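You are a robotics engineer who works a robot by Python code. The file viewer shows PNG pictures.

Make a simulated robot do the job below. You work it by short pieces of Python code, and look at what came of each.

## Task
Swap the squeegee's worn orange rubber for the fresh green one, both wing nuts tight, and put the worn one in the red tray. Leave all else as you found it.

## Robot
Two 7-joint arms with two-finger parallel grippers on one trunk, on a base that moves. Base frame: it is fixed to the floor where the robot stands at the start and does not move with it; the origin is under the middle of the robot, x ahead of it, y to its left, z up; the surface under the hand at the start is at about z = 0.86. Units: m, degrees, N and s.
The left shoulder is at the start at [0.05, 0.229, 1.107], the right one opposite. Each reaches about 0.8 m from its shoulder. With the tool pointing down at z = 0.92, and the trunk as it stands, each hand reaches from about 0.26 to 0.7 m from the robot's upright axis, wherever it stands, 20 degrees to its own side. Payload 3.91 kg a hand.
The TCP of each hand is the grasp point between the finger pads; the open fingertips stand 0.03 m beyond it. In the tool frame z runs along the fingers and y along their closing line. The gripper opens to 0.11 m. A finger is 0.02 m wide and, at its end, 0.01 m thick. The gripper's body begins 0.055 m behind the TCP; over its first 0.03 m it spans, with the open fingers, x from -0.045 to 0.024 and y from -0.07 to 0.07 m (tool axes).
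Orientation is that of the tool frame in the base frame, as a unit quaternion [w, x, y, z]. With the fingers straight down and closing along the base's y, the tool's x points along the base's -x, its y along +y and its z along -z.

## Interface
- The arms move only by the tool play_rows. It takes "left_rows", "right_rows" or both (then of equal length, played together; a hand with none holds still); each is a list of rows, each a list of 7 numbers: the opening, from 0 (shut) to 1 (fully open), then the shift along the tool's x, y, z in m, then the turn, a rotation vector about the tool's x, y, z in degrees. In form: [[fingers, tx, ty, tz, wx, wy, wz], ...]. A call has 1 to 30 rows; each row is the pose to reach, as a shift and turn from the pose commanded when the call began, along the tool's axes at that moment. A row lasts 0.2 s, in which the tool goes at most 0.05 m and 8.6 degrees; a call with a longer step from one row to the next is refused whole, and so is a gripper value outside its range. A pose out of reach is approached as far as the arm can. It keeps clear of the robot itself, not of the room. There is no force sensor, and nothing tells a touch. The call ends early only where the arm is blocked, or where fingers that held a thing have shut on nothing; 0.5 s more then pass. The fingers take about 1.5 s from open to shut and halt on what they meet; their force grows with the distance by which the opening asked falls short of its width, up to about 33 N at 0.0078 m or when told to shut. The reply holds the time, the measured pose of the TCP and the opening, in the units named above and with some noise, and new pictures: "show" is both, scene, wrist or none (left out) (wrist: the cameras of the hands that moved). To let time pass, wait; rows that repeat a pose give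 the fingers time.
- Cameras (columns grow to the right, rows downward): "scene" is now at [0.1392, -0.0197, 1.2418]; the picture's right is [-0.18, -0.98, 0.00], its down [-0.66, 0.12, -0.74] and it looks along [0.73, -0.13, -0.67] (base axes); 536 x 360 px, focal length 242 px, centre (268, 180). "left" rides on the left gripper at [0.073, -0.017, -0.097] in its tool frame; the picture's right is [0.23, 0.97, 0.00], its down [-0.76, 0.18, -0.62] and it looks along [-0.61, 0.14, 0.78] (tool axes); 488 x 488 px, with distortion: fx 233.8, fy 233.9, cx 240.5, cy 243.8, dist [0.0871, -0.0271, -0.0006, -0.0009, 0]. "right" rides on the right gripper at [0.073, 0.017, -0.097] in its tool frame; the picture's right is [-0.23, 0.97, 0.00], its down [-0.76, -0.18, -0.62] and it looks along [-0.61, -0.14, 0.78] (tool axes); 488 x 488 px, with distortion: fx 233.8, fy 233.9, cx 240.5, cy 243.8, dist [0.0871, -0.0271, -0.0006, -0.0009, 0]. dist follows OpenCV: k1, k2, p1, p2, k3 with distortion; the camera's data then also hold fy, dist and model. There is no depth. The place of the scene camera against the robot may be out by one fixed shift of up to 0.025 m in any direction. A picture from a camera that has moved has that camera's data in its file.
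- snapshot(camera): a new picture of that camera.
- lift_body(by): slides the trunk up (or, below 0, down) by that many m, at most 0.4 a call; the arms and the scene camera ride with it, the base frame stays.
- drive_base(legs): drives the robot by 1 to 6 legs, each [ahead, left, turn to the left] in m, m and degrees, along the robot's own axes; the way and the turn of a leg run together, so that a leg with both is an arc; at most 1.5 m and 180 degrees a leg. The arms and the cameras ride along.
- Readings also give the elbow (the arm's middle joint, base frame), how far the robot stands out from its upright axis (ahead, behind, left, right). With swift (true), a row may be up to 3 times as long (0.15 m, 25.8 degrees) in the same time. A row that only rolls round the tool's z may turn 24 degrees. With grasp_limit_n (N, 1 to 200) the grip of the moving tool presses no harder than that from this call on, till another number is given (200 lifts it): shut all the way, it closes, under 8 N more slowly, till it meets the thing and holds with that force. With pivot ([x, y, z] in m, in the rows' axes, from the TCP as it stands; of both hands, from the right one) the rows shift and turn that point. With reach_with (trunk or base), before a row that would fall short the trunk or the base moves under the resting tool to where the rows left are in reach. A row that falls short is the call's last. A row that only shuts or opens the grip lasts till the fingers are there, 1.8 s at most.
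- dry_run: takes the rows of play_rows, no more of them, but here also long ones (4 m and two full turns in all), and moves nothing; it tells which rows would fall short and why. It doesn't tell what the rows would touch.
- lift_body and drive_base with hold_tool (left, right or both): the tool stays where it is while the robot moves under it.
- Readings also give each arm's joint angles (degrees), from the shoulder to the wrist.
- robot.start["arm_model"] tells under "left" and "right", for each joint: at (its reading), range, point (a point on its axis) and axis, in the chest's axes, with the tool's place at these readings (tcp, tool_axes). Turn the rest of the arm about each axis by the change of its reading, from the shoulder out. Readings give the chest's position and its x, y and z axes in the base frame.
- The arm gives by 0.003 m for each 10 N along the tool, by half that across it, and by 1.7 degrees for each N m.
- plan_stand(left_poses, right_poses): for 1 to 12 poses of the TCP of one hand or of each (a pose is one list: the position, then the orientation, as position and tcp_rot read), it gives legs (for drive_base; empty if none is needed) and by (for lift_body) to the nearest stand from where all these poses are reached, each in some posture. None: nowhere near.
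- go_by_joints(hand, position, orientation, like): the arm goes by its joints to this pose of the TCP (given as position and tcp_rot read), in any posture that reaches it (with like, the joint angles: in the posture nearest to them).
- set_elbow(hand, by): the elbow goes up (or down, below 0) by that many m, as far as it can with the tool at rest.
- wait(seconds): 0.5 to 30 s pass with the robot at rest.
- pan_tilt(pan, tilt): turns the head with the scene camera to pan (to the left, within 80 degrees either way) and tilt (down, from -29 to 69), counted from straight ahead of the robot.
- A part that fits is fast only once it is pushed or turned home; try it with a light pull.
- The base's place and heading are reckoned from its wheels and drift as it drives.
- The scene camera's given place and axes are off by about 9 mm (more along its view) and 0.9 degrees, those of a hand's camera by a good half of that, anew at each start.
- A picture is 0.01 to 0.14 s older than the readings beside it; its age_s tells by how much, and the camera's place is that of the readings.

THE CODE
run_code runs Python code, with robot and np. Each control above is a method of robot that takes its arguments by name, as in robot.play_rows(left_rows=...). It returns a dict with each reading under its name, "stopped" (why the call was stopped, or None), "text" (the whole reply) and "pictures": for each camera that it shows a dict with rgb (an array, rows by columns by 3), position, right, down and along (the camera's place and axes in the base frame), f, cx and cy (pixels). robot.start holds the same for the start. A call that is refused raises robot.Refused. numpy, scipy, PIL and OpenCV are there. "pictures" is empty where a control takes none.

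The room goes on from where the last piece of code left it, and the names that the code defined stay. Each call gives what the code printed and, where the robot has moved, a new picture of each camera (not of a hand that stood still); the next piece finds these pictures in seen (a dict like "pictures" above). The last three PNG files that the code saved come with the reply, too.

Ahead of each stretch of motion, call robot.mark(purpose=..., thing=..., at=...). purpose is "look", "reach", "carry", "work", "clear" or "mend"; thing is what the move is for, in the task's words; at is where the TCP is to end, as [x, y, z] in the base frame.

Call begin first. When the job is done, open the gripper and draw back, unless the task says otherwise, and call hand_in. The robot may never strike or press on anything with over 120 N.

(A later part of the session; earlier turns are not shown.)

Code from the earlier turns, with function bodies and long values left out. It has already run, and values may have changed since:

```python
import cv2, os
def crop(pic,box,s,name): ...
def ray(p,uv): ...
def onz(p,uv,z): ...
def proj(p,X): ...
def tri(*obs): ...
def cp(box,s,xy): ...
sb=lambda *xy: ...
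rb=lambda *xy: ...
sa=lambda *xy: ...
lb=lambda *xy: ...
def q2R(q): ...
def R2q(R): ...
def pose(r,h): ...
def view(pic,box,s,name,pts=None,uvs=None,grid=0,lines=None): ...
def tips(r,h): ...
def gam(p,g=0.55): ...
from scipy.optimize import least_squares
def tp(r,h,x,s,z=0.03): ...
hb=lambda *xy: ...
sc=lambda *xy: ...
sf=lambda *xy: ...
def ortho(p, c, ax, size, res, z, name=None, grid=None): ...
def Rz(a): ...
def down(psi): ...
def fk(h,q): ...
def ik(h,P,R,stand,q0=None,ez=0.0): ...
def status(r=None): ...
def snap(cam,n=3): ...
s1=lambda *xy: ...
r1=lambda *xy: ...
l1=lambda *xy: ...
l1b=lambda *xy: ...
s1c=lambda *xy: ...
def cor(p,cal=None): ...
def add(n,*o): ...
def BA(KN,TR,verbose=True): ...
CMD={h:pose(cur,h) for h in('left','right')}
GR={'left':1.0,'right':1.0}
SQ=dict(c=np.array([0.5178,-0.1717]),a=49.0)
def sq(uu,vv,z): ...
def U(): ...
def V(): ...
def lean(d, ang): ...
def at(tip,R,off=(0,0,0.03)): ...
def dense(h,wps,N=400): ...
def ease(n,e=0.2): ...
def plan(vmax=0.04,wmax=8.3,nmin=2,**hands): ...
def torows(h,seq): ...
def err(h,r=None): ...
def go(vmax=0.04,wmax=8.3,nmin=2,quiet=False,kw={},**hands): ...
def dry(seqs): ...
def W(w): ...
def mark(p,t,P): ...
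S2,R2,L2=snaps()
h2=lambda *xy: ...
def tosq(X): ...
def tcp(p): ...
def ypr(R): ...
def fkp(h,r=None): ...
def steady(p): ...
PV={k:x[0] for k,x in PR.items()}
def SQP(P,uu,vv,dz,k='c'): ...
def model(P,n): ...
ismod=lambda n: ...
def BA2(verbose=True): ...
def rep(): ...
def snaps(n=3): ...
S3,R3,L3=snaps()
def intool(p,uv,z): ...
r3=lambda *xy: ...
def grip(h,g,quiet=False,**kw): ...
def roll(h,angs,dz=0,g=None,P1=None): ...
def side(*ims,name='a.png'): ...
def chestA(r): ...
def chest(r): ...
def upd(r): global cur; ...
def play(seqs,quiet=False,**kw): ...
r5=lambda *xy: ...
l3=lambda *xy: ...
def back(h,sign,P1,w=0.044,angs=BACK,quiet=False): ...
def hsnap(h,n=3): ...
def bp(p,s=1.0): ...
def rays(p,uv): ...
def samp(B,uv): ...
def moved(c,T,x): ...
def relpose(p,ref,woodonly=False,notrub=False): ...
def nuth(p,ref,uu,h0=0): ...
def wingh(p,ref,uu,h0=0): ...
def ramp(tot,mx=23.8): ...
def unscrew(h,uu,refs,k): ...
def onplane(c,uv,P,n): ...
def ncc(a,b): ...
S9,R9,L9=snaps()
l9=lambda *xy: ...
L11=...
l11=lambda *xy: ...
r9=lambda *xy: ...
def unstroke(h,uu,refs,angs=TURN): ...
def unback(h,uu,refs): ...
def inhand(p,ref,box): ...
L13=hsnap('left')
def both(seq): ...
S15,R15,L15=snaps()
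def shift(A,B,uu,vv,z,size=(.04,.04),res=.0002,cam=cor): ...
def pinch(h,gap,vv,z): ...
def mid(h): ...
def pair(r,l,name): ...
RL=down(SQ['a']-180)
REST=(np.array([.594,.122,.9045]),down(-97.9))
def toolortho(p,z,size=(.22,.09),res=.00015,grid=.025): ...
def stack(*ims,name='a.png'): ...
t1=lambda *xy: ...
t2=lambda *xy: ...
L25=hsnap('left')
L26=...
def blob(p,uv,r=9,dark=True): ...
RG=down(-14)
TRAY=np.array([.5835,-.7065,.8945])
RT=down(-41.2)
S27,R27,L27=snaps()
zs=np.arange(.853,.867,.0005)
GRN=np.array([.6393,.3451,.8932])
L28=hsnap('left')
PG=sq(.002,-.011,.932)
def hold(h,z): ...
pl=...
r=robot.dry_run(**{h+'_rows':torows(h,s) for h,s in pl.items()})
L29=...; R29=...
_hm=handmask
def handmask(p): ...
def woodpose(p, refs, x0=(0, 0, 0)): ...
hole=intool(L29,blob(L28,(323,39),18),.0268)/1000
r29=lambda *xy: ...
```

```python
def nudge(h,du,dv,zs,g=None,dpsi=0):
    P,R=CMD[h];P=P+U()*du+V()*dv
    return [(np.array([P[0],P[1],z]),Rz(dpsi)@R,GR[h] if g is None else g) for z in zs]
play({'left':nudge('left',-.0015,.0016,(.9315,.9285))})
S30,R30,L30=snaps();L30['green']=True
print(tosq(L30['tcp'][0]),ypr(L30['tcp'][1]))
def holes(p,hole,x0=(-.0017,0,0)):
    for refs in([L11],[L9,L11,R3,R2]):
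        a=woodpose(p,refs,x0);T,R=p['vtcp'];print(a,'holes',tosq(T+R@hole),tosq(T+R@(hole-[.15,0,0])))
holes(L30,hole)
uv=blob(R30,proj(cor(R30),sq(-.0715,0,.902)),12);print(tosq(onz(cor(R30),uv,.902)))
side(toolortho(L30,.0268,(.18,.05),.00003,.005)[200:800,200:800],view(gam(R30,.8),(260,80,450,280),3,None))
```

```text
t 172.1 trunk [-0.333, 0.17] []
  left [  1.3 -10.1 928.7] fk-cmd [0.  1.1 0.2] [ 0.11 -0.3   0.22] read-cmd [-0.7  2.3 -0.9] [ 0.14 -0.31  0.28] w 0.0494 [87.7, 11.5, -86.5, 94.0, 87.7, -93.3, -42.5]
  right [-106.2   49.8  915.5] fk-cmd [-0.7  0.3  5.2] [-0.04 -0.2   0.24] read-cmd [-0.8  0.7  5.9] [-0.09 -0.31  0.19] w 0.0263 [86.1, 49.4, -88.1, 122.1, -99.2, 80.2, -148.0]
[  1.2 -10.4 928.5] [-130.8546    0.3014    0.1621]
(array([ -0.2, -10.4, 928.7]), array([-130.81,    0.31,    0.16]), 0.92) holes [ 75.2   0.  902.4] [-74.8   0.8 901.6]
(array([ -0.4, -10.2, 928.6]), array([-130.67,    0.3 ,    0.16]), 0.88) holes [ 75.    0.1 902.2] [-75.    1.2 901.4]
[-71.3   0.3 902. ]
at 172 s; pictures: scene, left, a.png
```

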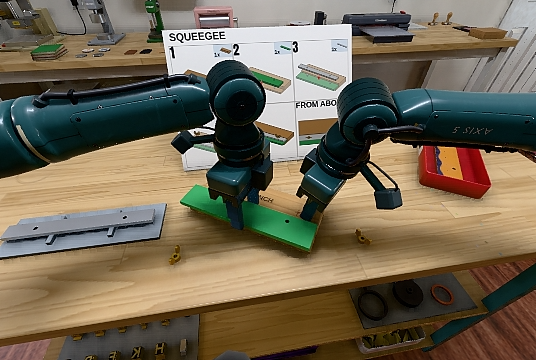

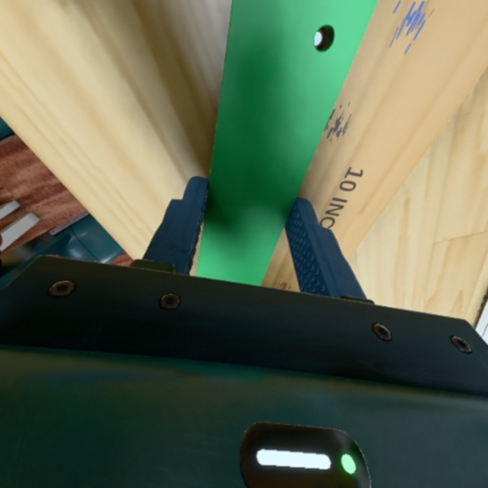

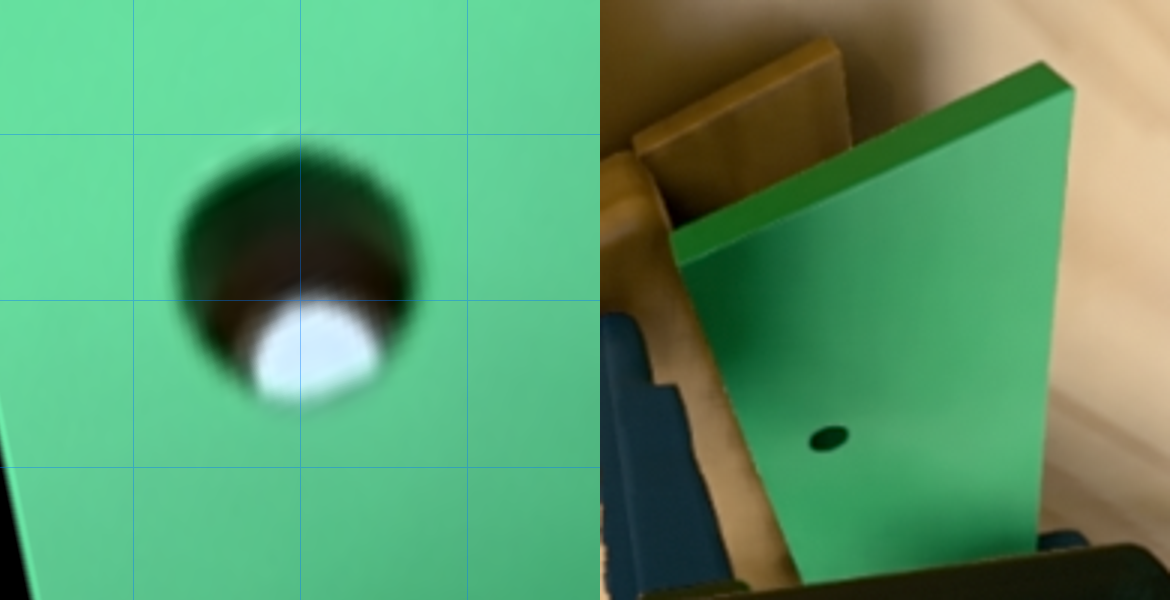

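```python
play({'left':nudge('left',-.0001,-.00025,(.927,.925,.9225),dpsi=-.18)})
lagz=(fkp('left')[0][2]-CMD['left'][0][2])*1000;p=hsnap('left');mv=np.array(blob(p,(323,39),18))
a=toolortho(p,.0268,grid=None);print(lagz)
R31=hsnap('right');uv=blob(R31,proj(cor(R31),sq(-.0715,0,.896)),12);hr=tosq(onz(cor(R31),uv,.896));print(hr)
if lagz<1.3 and abs(hr[0]+71.5)<1.5:
    play({'left':nudge('left',0,0,(.9195,.917,.9155))})
S31,R31,L31=snaps()
side(toolortho(L31,.0268,(.18,.05),.00003,.005)[200:800,200:800],view(gam(R31,.8),(260,80,450,280),3,None))
```

```text
t 173.2 trunk [-0.333, 0.17] []
  left [  1.7 -10.1 922.6] fk-cmd [0.5 1.2 0.1] [ 0.19 -0.07  0.11] read-cmd [-0.1  0.6 -0.6] [ 0.15 -0.06  0.05] w 0.0494 [87.1, 11.5, -86.9, 93.8, 87.3, -92.9, -43.0]
  right [-106.2   49.8  915.5] fk-cmd [-0.7  0.3  5.2] [-0.04 -0.2   0.24] read-cmd [-0.8  0.7  5.9] [-0.09 -0.31  0.19] w 0.0263 [86.1, 49.4, -88.1, 122.1, -99.2, 80.2, -148.0]
0.11592611913735507
[-71.4  -0.3 896. ]
t 174.2 trunk [-0.333, 0.17] []
  left [  1.2 -10.8 915.3] fk-cmd [-0.3  1.4 -0.2] [ 0.28 -0.04  0.01] read-cmd [-1.   1.8 -0.8] [ 0.3  -0.11 -0.05] w 0.0494 [86.4, 11.5, -87.4, 93.9, 86.6, -92.4, -43.0]
  right [-106.2   49.8  915.5] fk-cmd [-0.7  0.3  5.2] [-0.04 -0.2   0.24] read-cmd [-0.8  0.7  5.9] [-0.09 -0.31  0.19] w 0.0263 [86.1, 49.4, -88.1, 122.1, -99.2, 80.2, -148.0]
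at 174 s; pictures: scene, left, a.png
```

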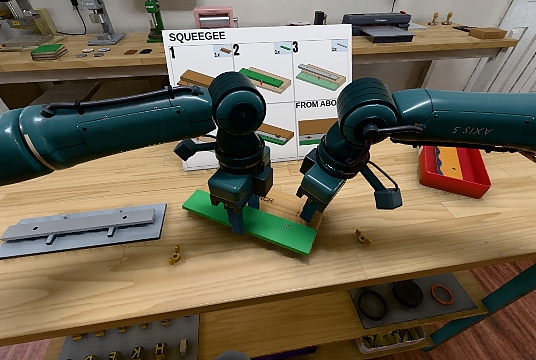

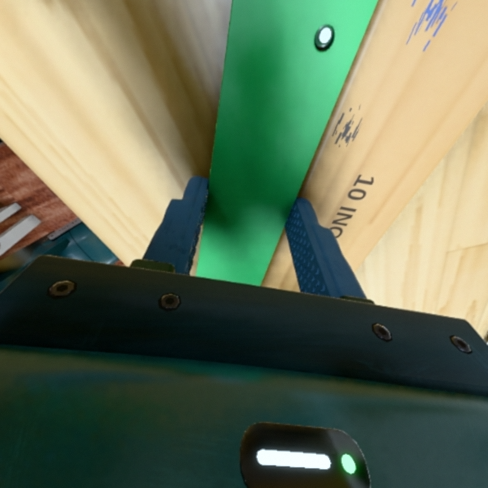

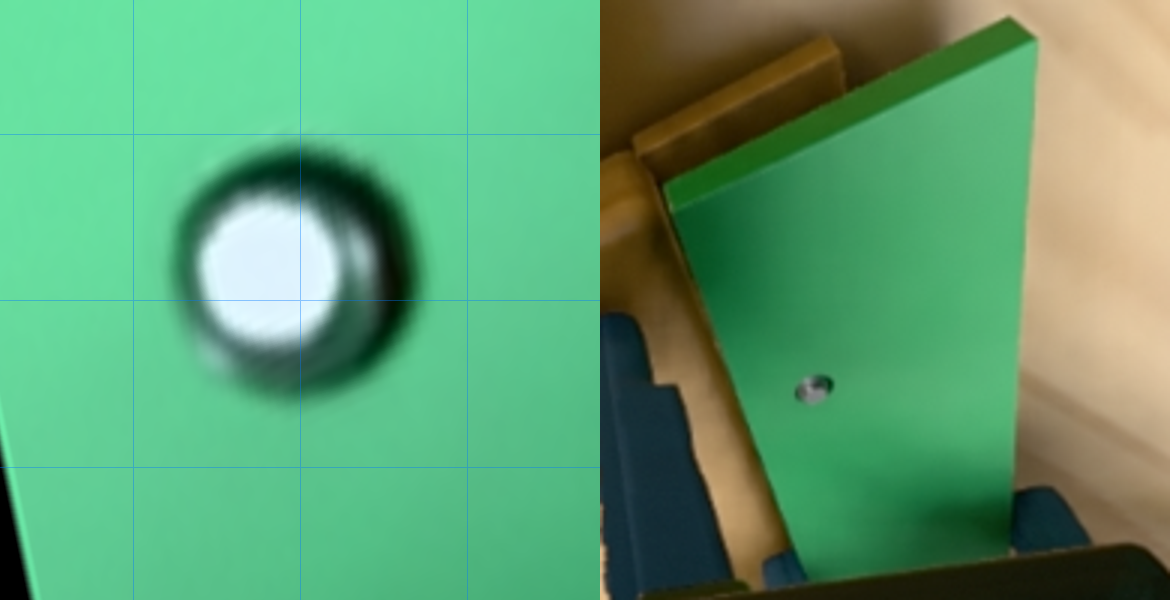

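```python
GCMD=(CMD['left'][0].copy(),CMD['left'][1].copy())
mark('clear','fresh green rubber',CMD['left'][0])
play({'left':nudge('left',.0003,0,(.9145,))+nudge('left',.0003,0,(.9145,),g=W(.056))})
S32,R32,L32=snaps()
view(gam(R32,.8),(250,60,400,240),7,'a.png')
view(gam(S32,.8),(170,160,340,270),8,'c.png')
ortho(cor(L32),sq(0,0,0)[:2],SQ['a']-180,(.24,.12),.00016,.876,'b.png',.025)
```

```text
t 174.8 trunk [-0.333, 0.17] []
  left [  0.4 -11.  915.4] fk-cmd [-1.3  0.7  0.9] [ 0.17 -0.16  0.01] read-cmd [-1.7  1.6 -0.2] [ 0.25 -0.27 -0.05] w 0.0562 [86.4, 11.5, -87.4, 94.1, 86.5, -92.3, -42.8]
  right [-106.2   50.   915.6] fk-cmd [-0.5  0.2  5.3] [-0.08 -0.3   0.24] read-cmd [-0.8  0.7  6. ] [-0.09 -0.31  0.19] w 0.0263 [86.1, 49.4, -88.1, 122.1, -99.3, 80.2, -148.0]
at 175 s; pictures: scene, left, a.png, c.png, b.png
```

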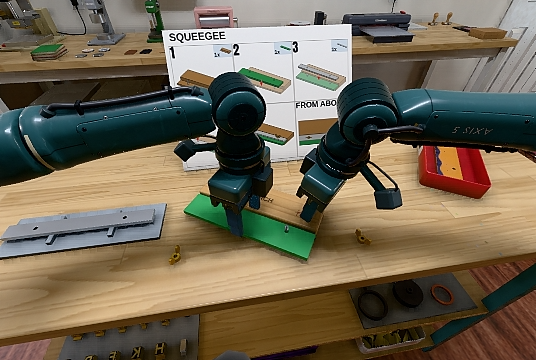

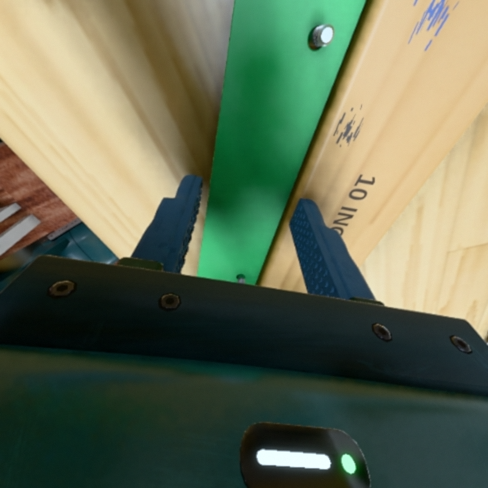

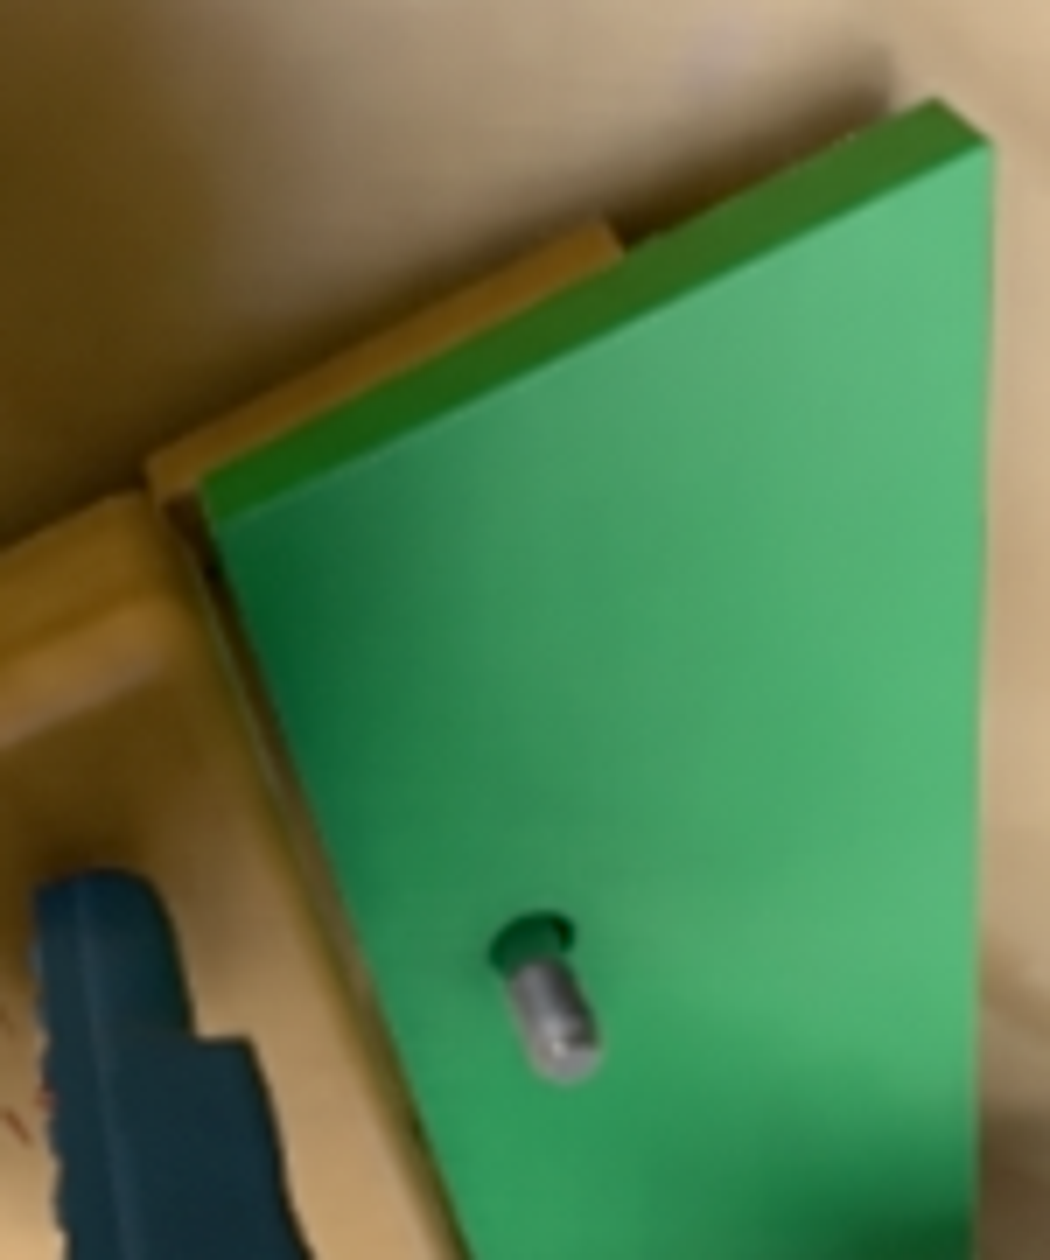

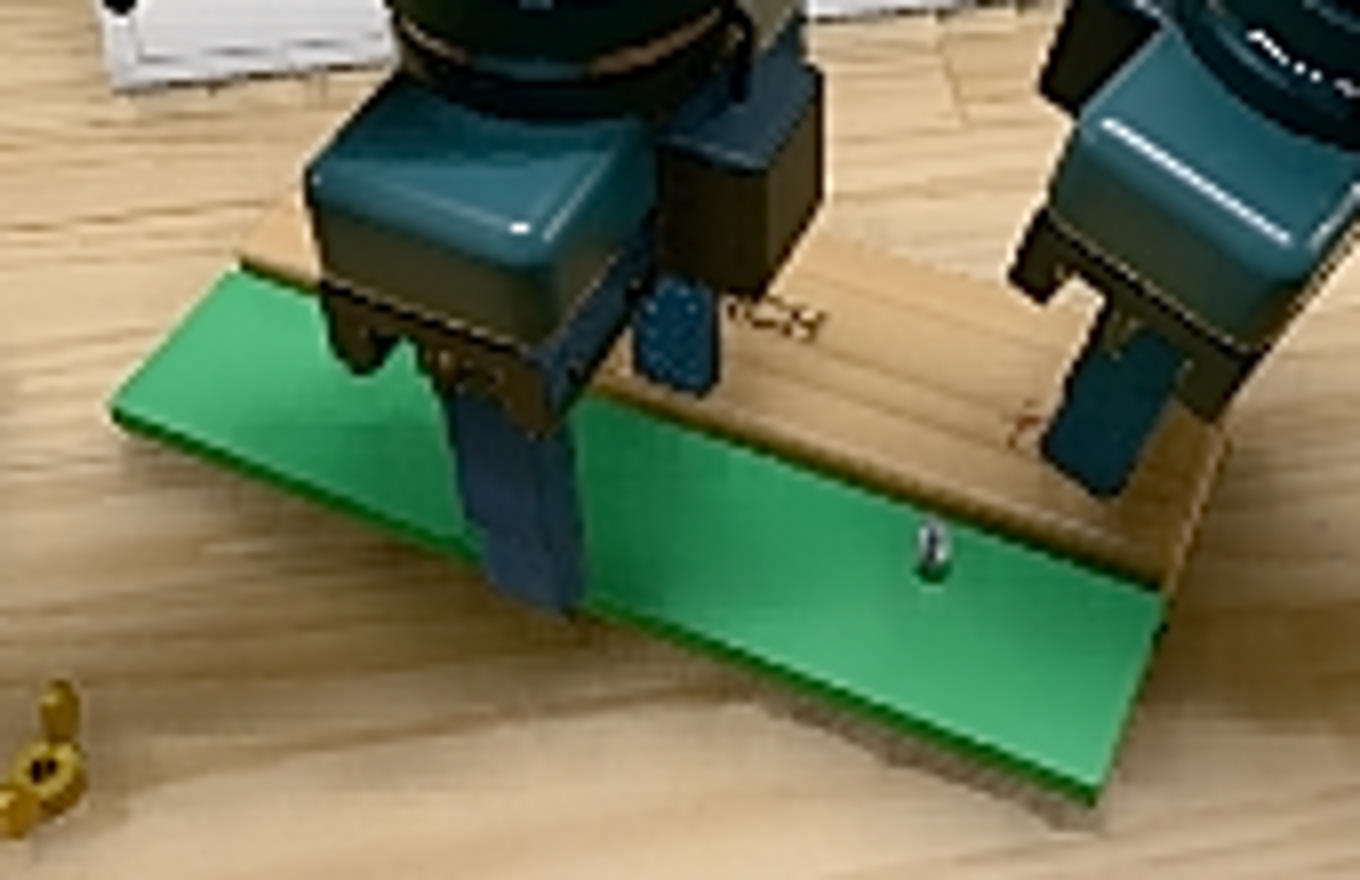

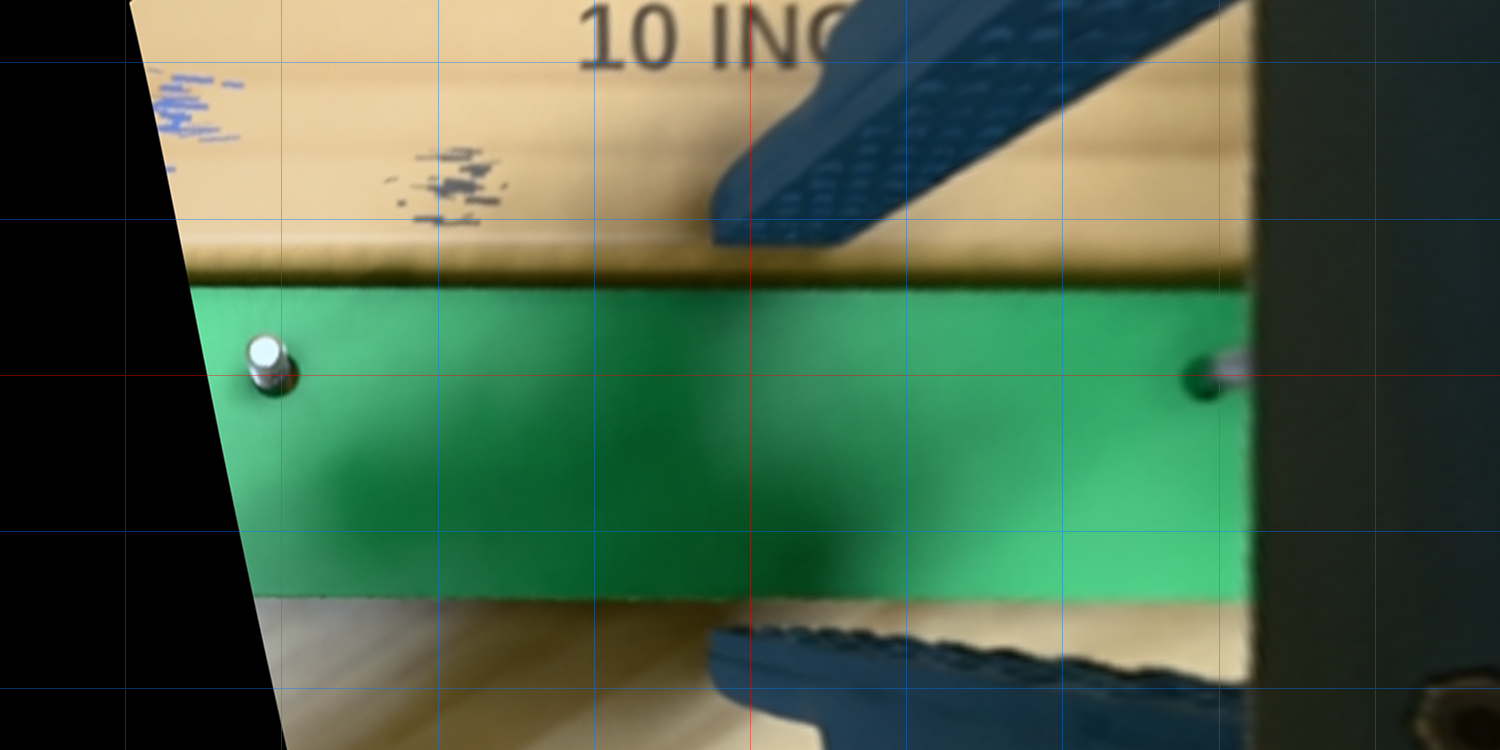

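```python
P,R=REST;PB=np.array([P[0],P[1],.9062])
mark('reach','clamp bar',PB)
go(vmax=.04,left=[(CMD['left'][0]+[0,0,.018],RL,W(.056)),(np.array([.525,-.11,.948]),down(-124),W(.05)),(PB+[-.003,-.014,.028],down(-99),W(.044)),(PB+[0,0,.010],R,W(.044)),(PB,R,W(.044))])
L33=hsnap('left')
stack(toolortho(L25,.0255),toolortho(L33,.0265))
print(intool(L33,blob(L33,(296,29),19),.0265))
```

```text
t 177.6 trunk [-0.333, 0.17] []
  left [ 273.3 -137.   907.6] fk-cmd [0.9 1.9 1.4] [ 0.17 -0.23 -0.16] read-cmd [1.9 1.1 1.3] [ 0.31 -0.18 -0.13] w 0.0442 [84.4, 54.8, -85.3, 100.1, 86.6, -90.7, -46.9]
  right [-106.3   49.6  915.2] fk-cmd [-0.8  0.4  4.9] [-0.01 -0.16  0.23] read-cmd [-0.8  0.8  6. ] [-0.09 -0.31  0.19] w 0.0262 [86.2, 49.4, -88.0, 122.1, -99.0, 80.3, -148.0]
[74.2438 -1.4536 26.5   ]
at 178 s; pictures: scene, left, a.png
```

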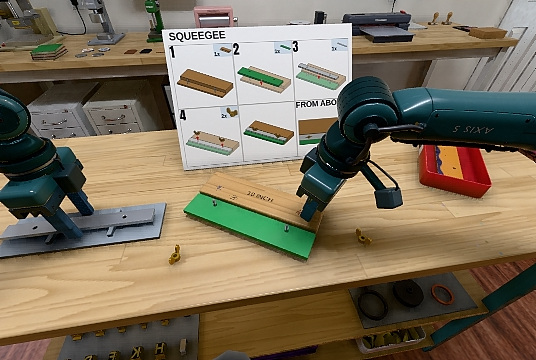

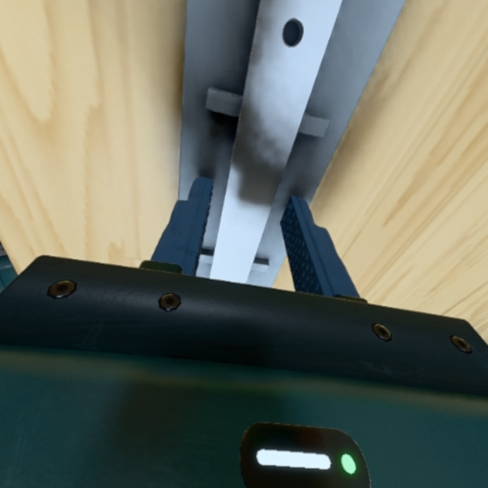

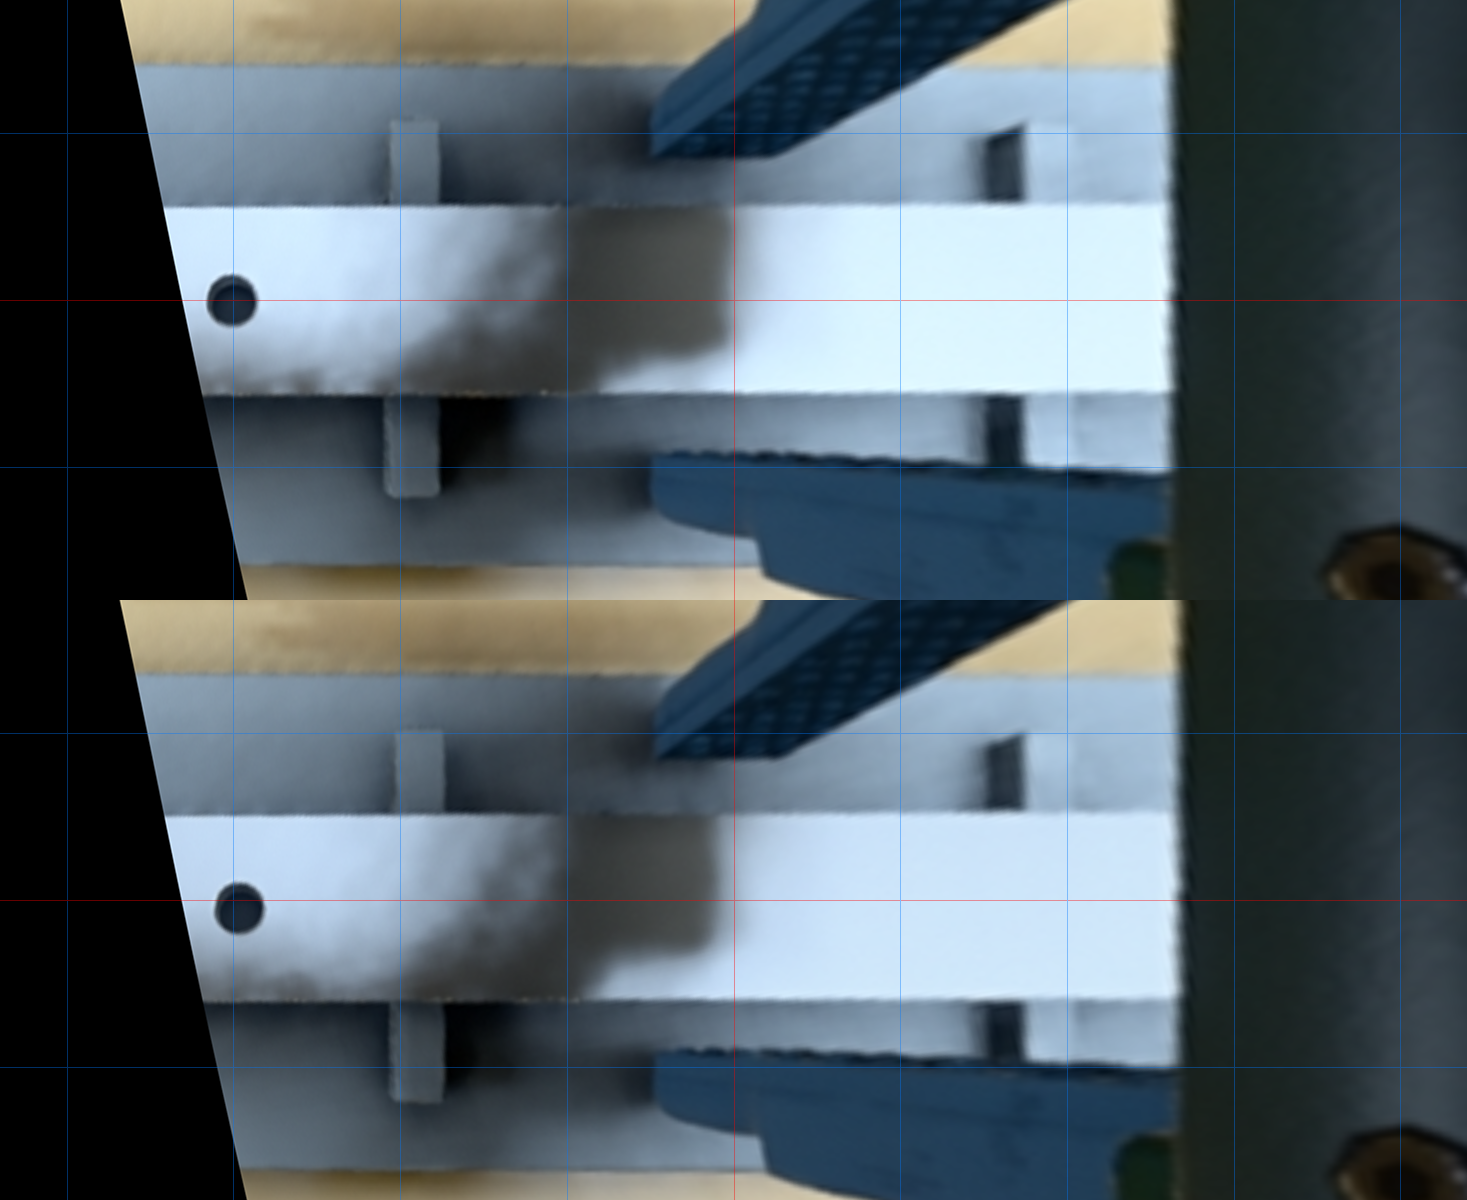

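```python
P,R=REST;PB=PB+[-.001,-.0005,-.0005]
play({'left':[(PB,R,W(.034)),(PB,R,0)]})
L34=hsnap('left')
PG=GCMD[0]+V()*.011;PG[2]=.927;RGd=GCMD[1]
mark('carry','clamp bar',[PG[0],PG[1],.915])
if .025<cur['left_grip_width']<.03:
    go(vmax=.035,left=[(PB+[0,0,.02],R,0),(np.array([.565,.03,.946]),down(-108),0),(PG+[.003,.014,.015],down(-129.5),0),(PG+[0,0,.004],RGd,0),(PG,RGd,0)])
S35,R35,L35=snaps();L35['green']=True
bh=intool(L35,blob(L34,(296,29),19),.0265)/1000;print(bh)
m=np.zeros((488,488),np.uint8);T,R=L35['tcp'];cv2.fillPoly(m,[proj(cor(L35),np.array([T+R@[x,y,.0265] for x,y in [(x,-.019) for x in np.linspace(.1,-.08,9)]+[(x,.019) for x in np.linspace(-.08,.1,9)]])).astype(np.int32)],1);L35['mask']=BM=m>0
holes(L35,bh)
uv=blob(R35,proj(cor(R35),sq(-.0715,0,.9005)),12);print(tosq(onz(cor(R35),uv,.9005)))
def holeview(p,y=0): 
    a=toolortho(p,.0265,(.18,.03),.00003,.005);return a[200:800,200:800]
side(holeview(L35),view(gam(R35,.8),(260,80,450,280),3,None))
```

```text
t 178.3 trunk [-0.333, 0.17] []
  left [ 270.9 -137.5  906.9] fk-cmd [-0.1  0.9  1.2] [ 0.15 -0.3  -0.27] read-cmd [-1.3  1.4 -0.5] [ 0.23 -0.26 -0.13] w 0.0272 [84.3, 54.9, -85.3, 100.7, 86.5, -90.6, -46.5]
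  right [-106.6   49.8  915.1] fk-cmd [-0.9  0.1  4.7] [-0.1  -0.12  0.21] read-cmd [-0.8  0.8  6. ] [-0.09 -0.31  0.19] w 0.0262 [86.2, 49.4, -88.0, 122.1, -99.0, 80.4, -148.0]
t 181.1 trunk [-0.333, 0.17] []
  left [  0.4   0.2 928. ] fk-cmd [-0.9  0.8  1. ] [ 0.19 -0.02  0.02] read-cmd [-1.1  0.7  1.4] [ 0.09 -0.21  0.05] w 0.0271 [87.5, 9.9, -86.1, 90.9, 87.6, -93.7, -44.4]
  right [-106.1   49.9  915.3] fk-cmd [-0.5  0.3  5. ] [-0.05 -0.25  0.23] read-cmd [-0.8  0.8  6. ] [-0.09 -0.31  0.19] w 0.0262 [86.2, 49.4, -88.0, 122.1, -99.1, 80.3, -148.0]
[ 0.0754 -0.0002  0.0265]
(array([ -1.2,   0.4, 928.3]), array([-131.18,    0.17,   -0.05]), 0.92) holes [ 74.3   0.3 902.1] [-75.7   0.  901.6]
(array([ -1.4,   0.6, 928.3]), array([-130.95,    0.17,   -0.04]), 0.86) holes [ 74.    0.2 902. ] [-76.    0.6 901.6]
[-69.6  -0.8 900.5]
at 181 s; pictures: scene, left, a.png
```

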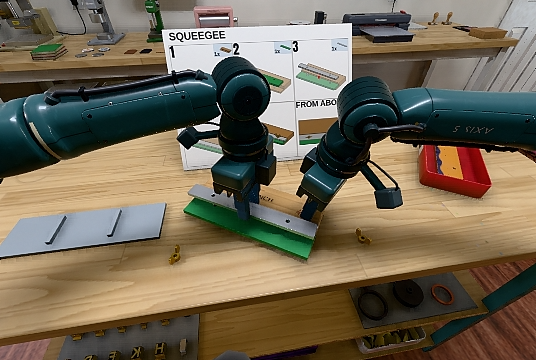

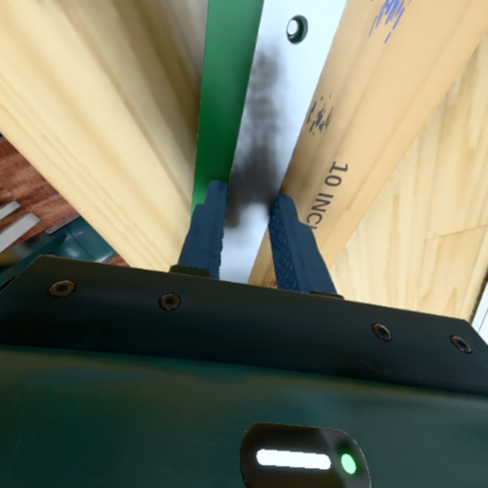

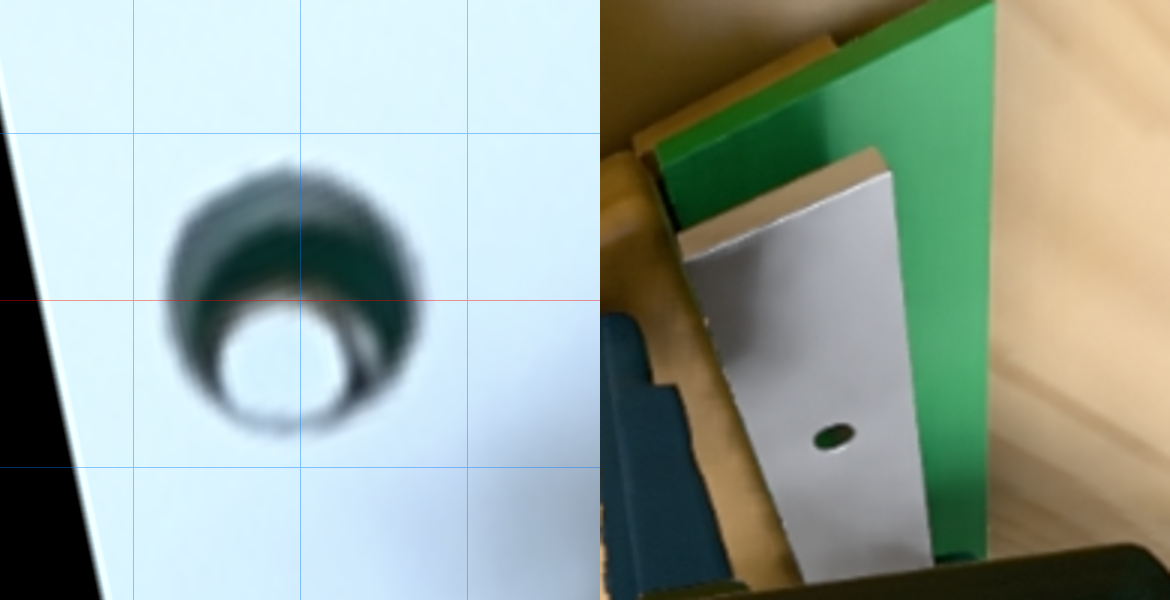

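```python
play({'left':nudge('left',.0008,-.0001,(.9245,.922,.9195),dpsi=.22)})
lagz=(fkp('left')[0][2]-CMD['left'][0][2])*1000
R36=hsnap('right');z=fkp('left')[0][2]-.0265;uv=blob(R36,proj(cor(R36),sq(-.0715,0,z)),12);hr=tosq(onz(cor(R36),uv,z));print(lagz,hr)
if lagz<1.6 and abs(hr[0]+71.5)<1.8:
    play({'left':nudge('left',0,0,(.917,.9145))})
S36,R36,L36=snaps()
side(holeview(L36),view(gam(R36,.8),(260,80,450,280),3,None))
```

```text
t 182.2 trunk [-0.333, 0.17] []
  left [  1.9  -0.1 919.9] fk-cmd [-0.5  1.4  0.4] [ 0.13 -0.14 -0.17] read-cmd [-0.9  1.   0. ] [ 0.09 -0.21 -0.17] w 0.0271 [86.7, 10.2, -86.6, 91.1, 86.7, -93.0, -44.5]
  right [-106.1   49.9  915.3] fk-cmd [-0.5  0.3  5. ] [-0.05 -0.25  0.23] read-cmd [-0.8  0.8  6. ] [-0.09 -0.31  0.19] w 0.0262 [86.2, 49.4, -88.0, 122.1, -99.1, 80.3, -148.0]
0.42964495288211335 [-69.4  -1.1 893.4]
at 182 s; pictures: scene, left, a.png
```

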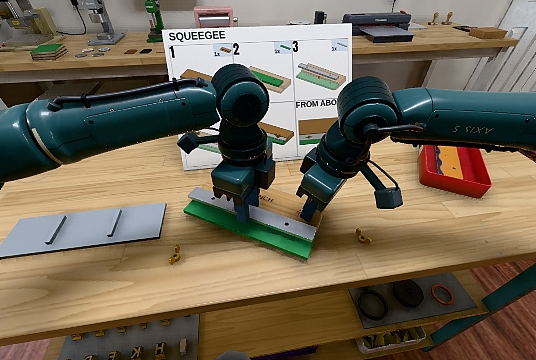

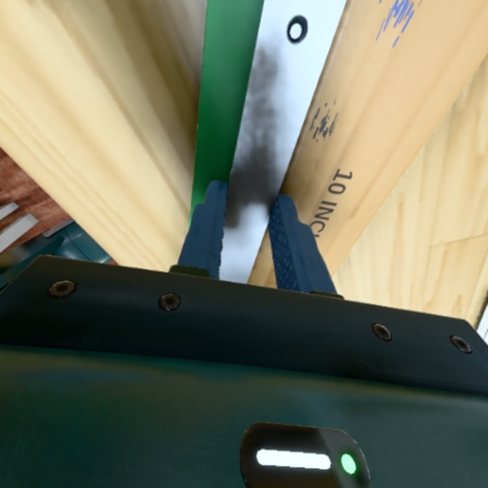

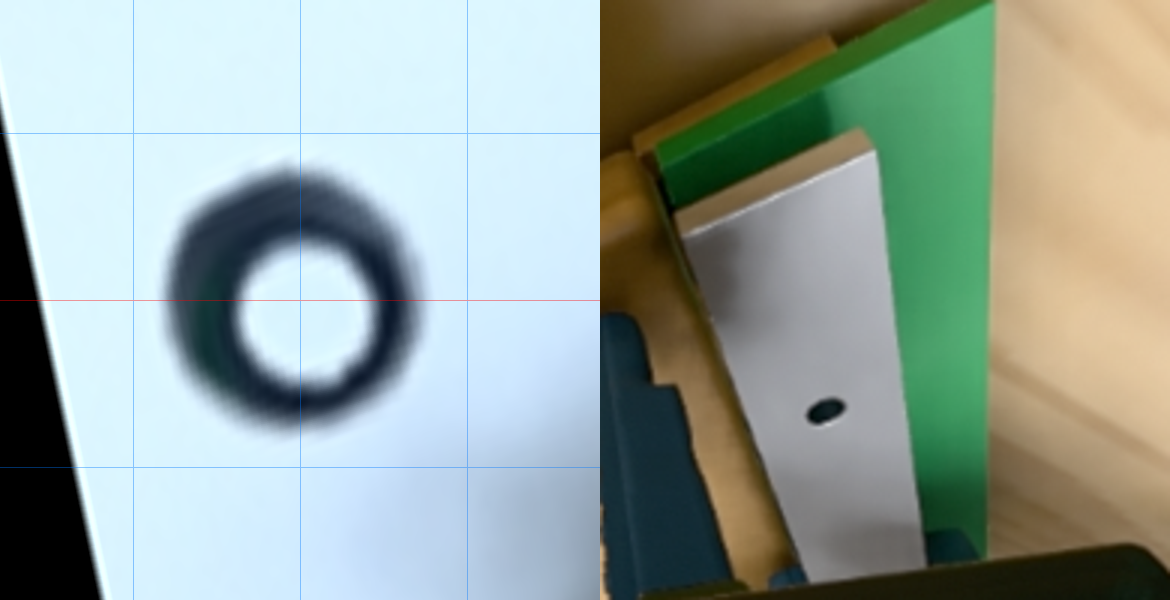

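```python
play({'left':nudge('left',0,0,(.917,.9143))})
S37,R37,L37=snaps()
lagz=(fkp('left')[0][2]-CMD['left'][0][2])*1000;z=fkp('left')[0][2]-.0265
side(holeview(L37),view(gam(R37,.8),(260,80,450,280),3,None))
```

```text
t 183.0 trunk [-0.333, 0.17] []
  left [  2.4   0.5 914. ] fk-cmd [ 0.2  1.4 -0.3] [ 0.15 -0.11 -0.14] read-cmd [0.2 0.  0.1] [ 0.15 -0.06 -0.17] w 0.0271 [86.6, 10.2, -87.7, 90.9, 86.6, -91.9, -44.6]
  right [-106.2   50.   915.6] fk-cmd [-0.4  0.2  5.3] [-0.08 -0.24  0.23] read-cmd [-0.8  0.8  6. ] [-0.09 -0.31  0.19] w 0.0262 [86.1, 49.4, -88.0, 122.1, -99.2, 80.3, -148.0]
at 183 s; pictures: scene, left, a.png
```

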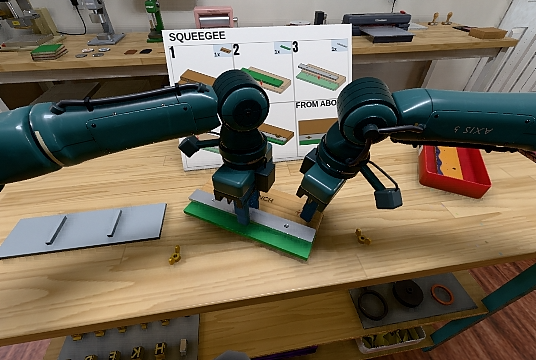

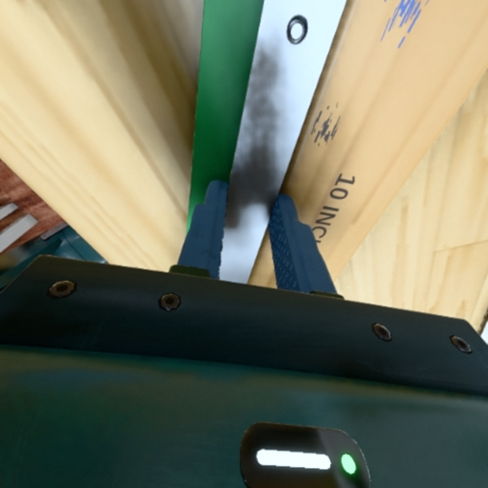

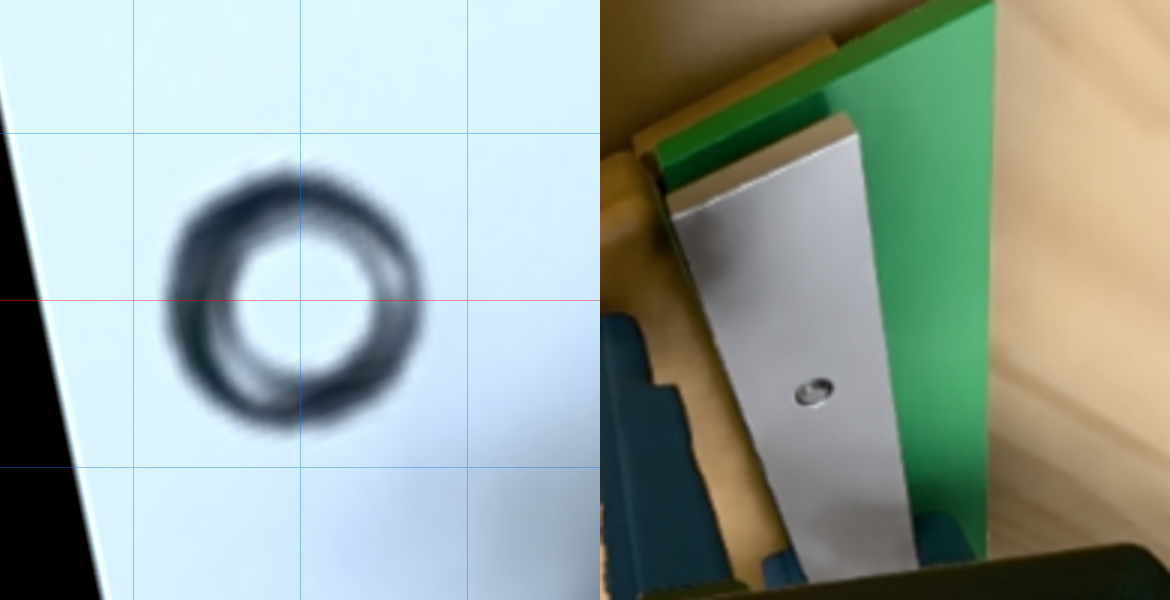

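```python
mark('clear','clamp bar',CMD['left'][0])
grip('left',W(.035),True)
S38,R38,L38=snaps()
view(gam(R38,.8),(250,60,400,240),7,'a.png',uvs=[proj(cor(R38),sq(-.1218,vv,.882)) for vv in(-.0142,.0138)])
ortho(cor(L38),sq(0,0,0)[:2],SQ['a']-180,(.24,.12),.00016,.882,'b.png',.025)
side(view(gam(L13,.7),(225,170,275,235),11,None),view(gam(L15,.7),(50,190,120,240),11,None),name='c.png')
```

```text
at 184 s; pictures: scene, left, a.png, b.png, c.png
```

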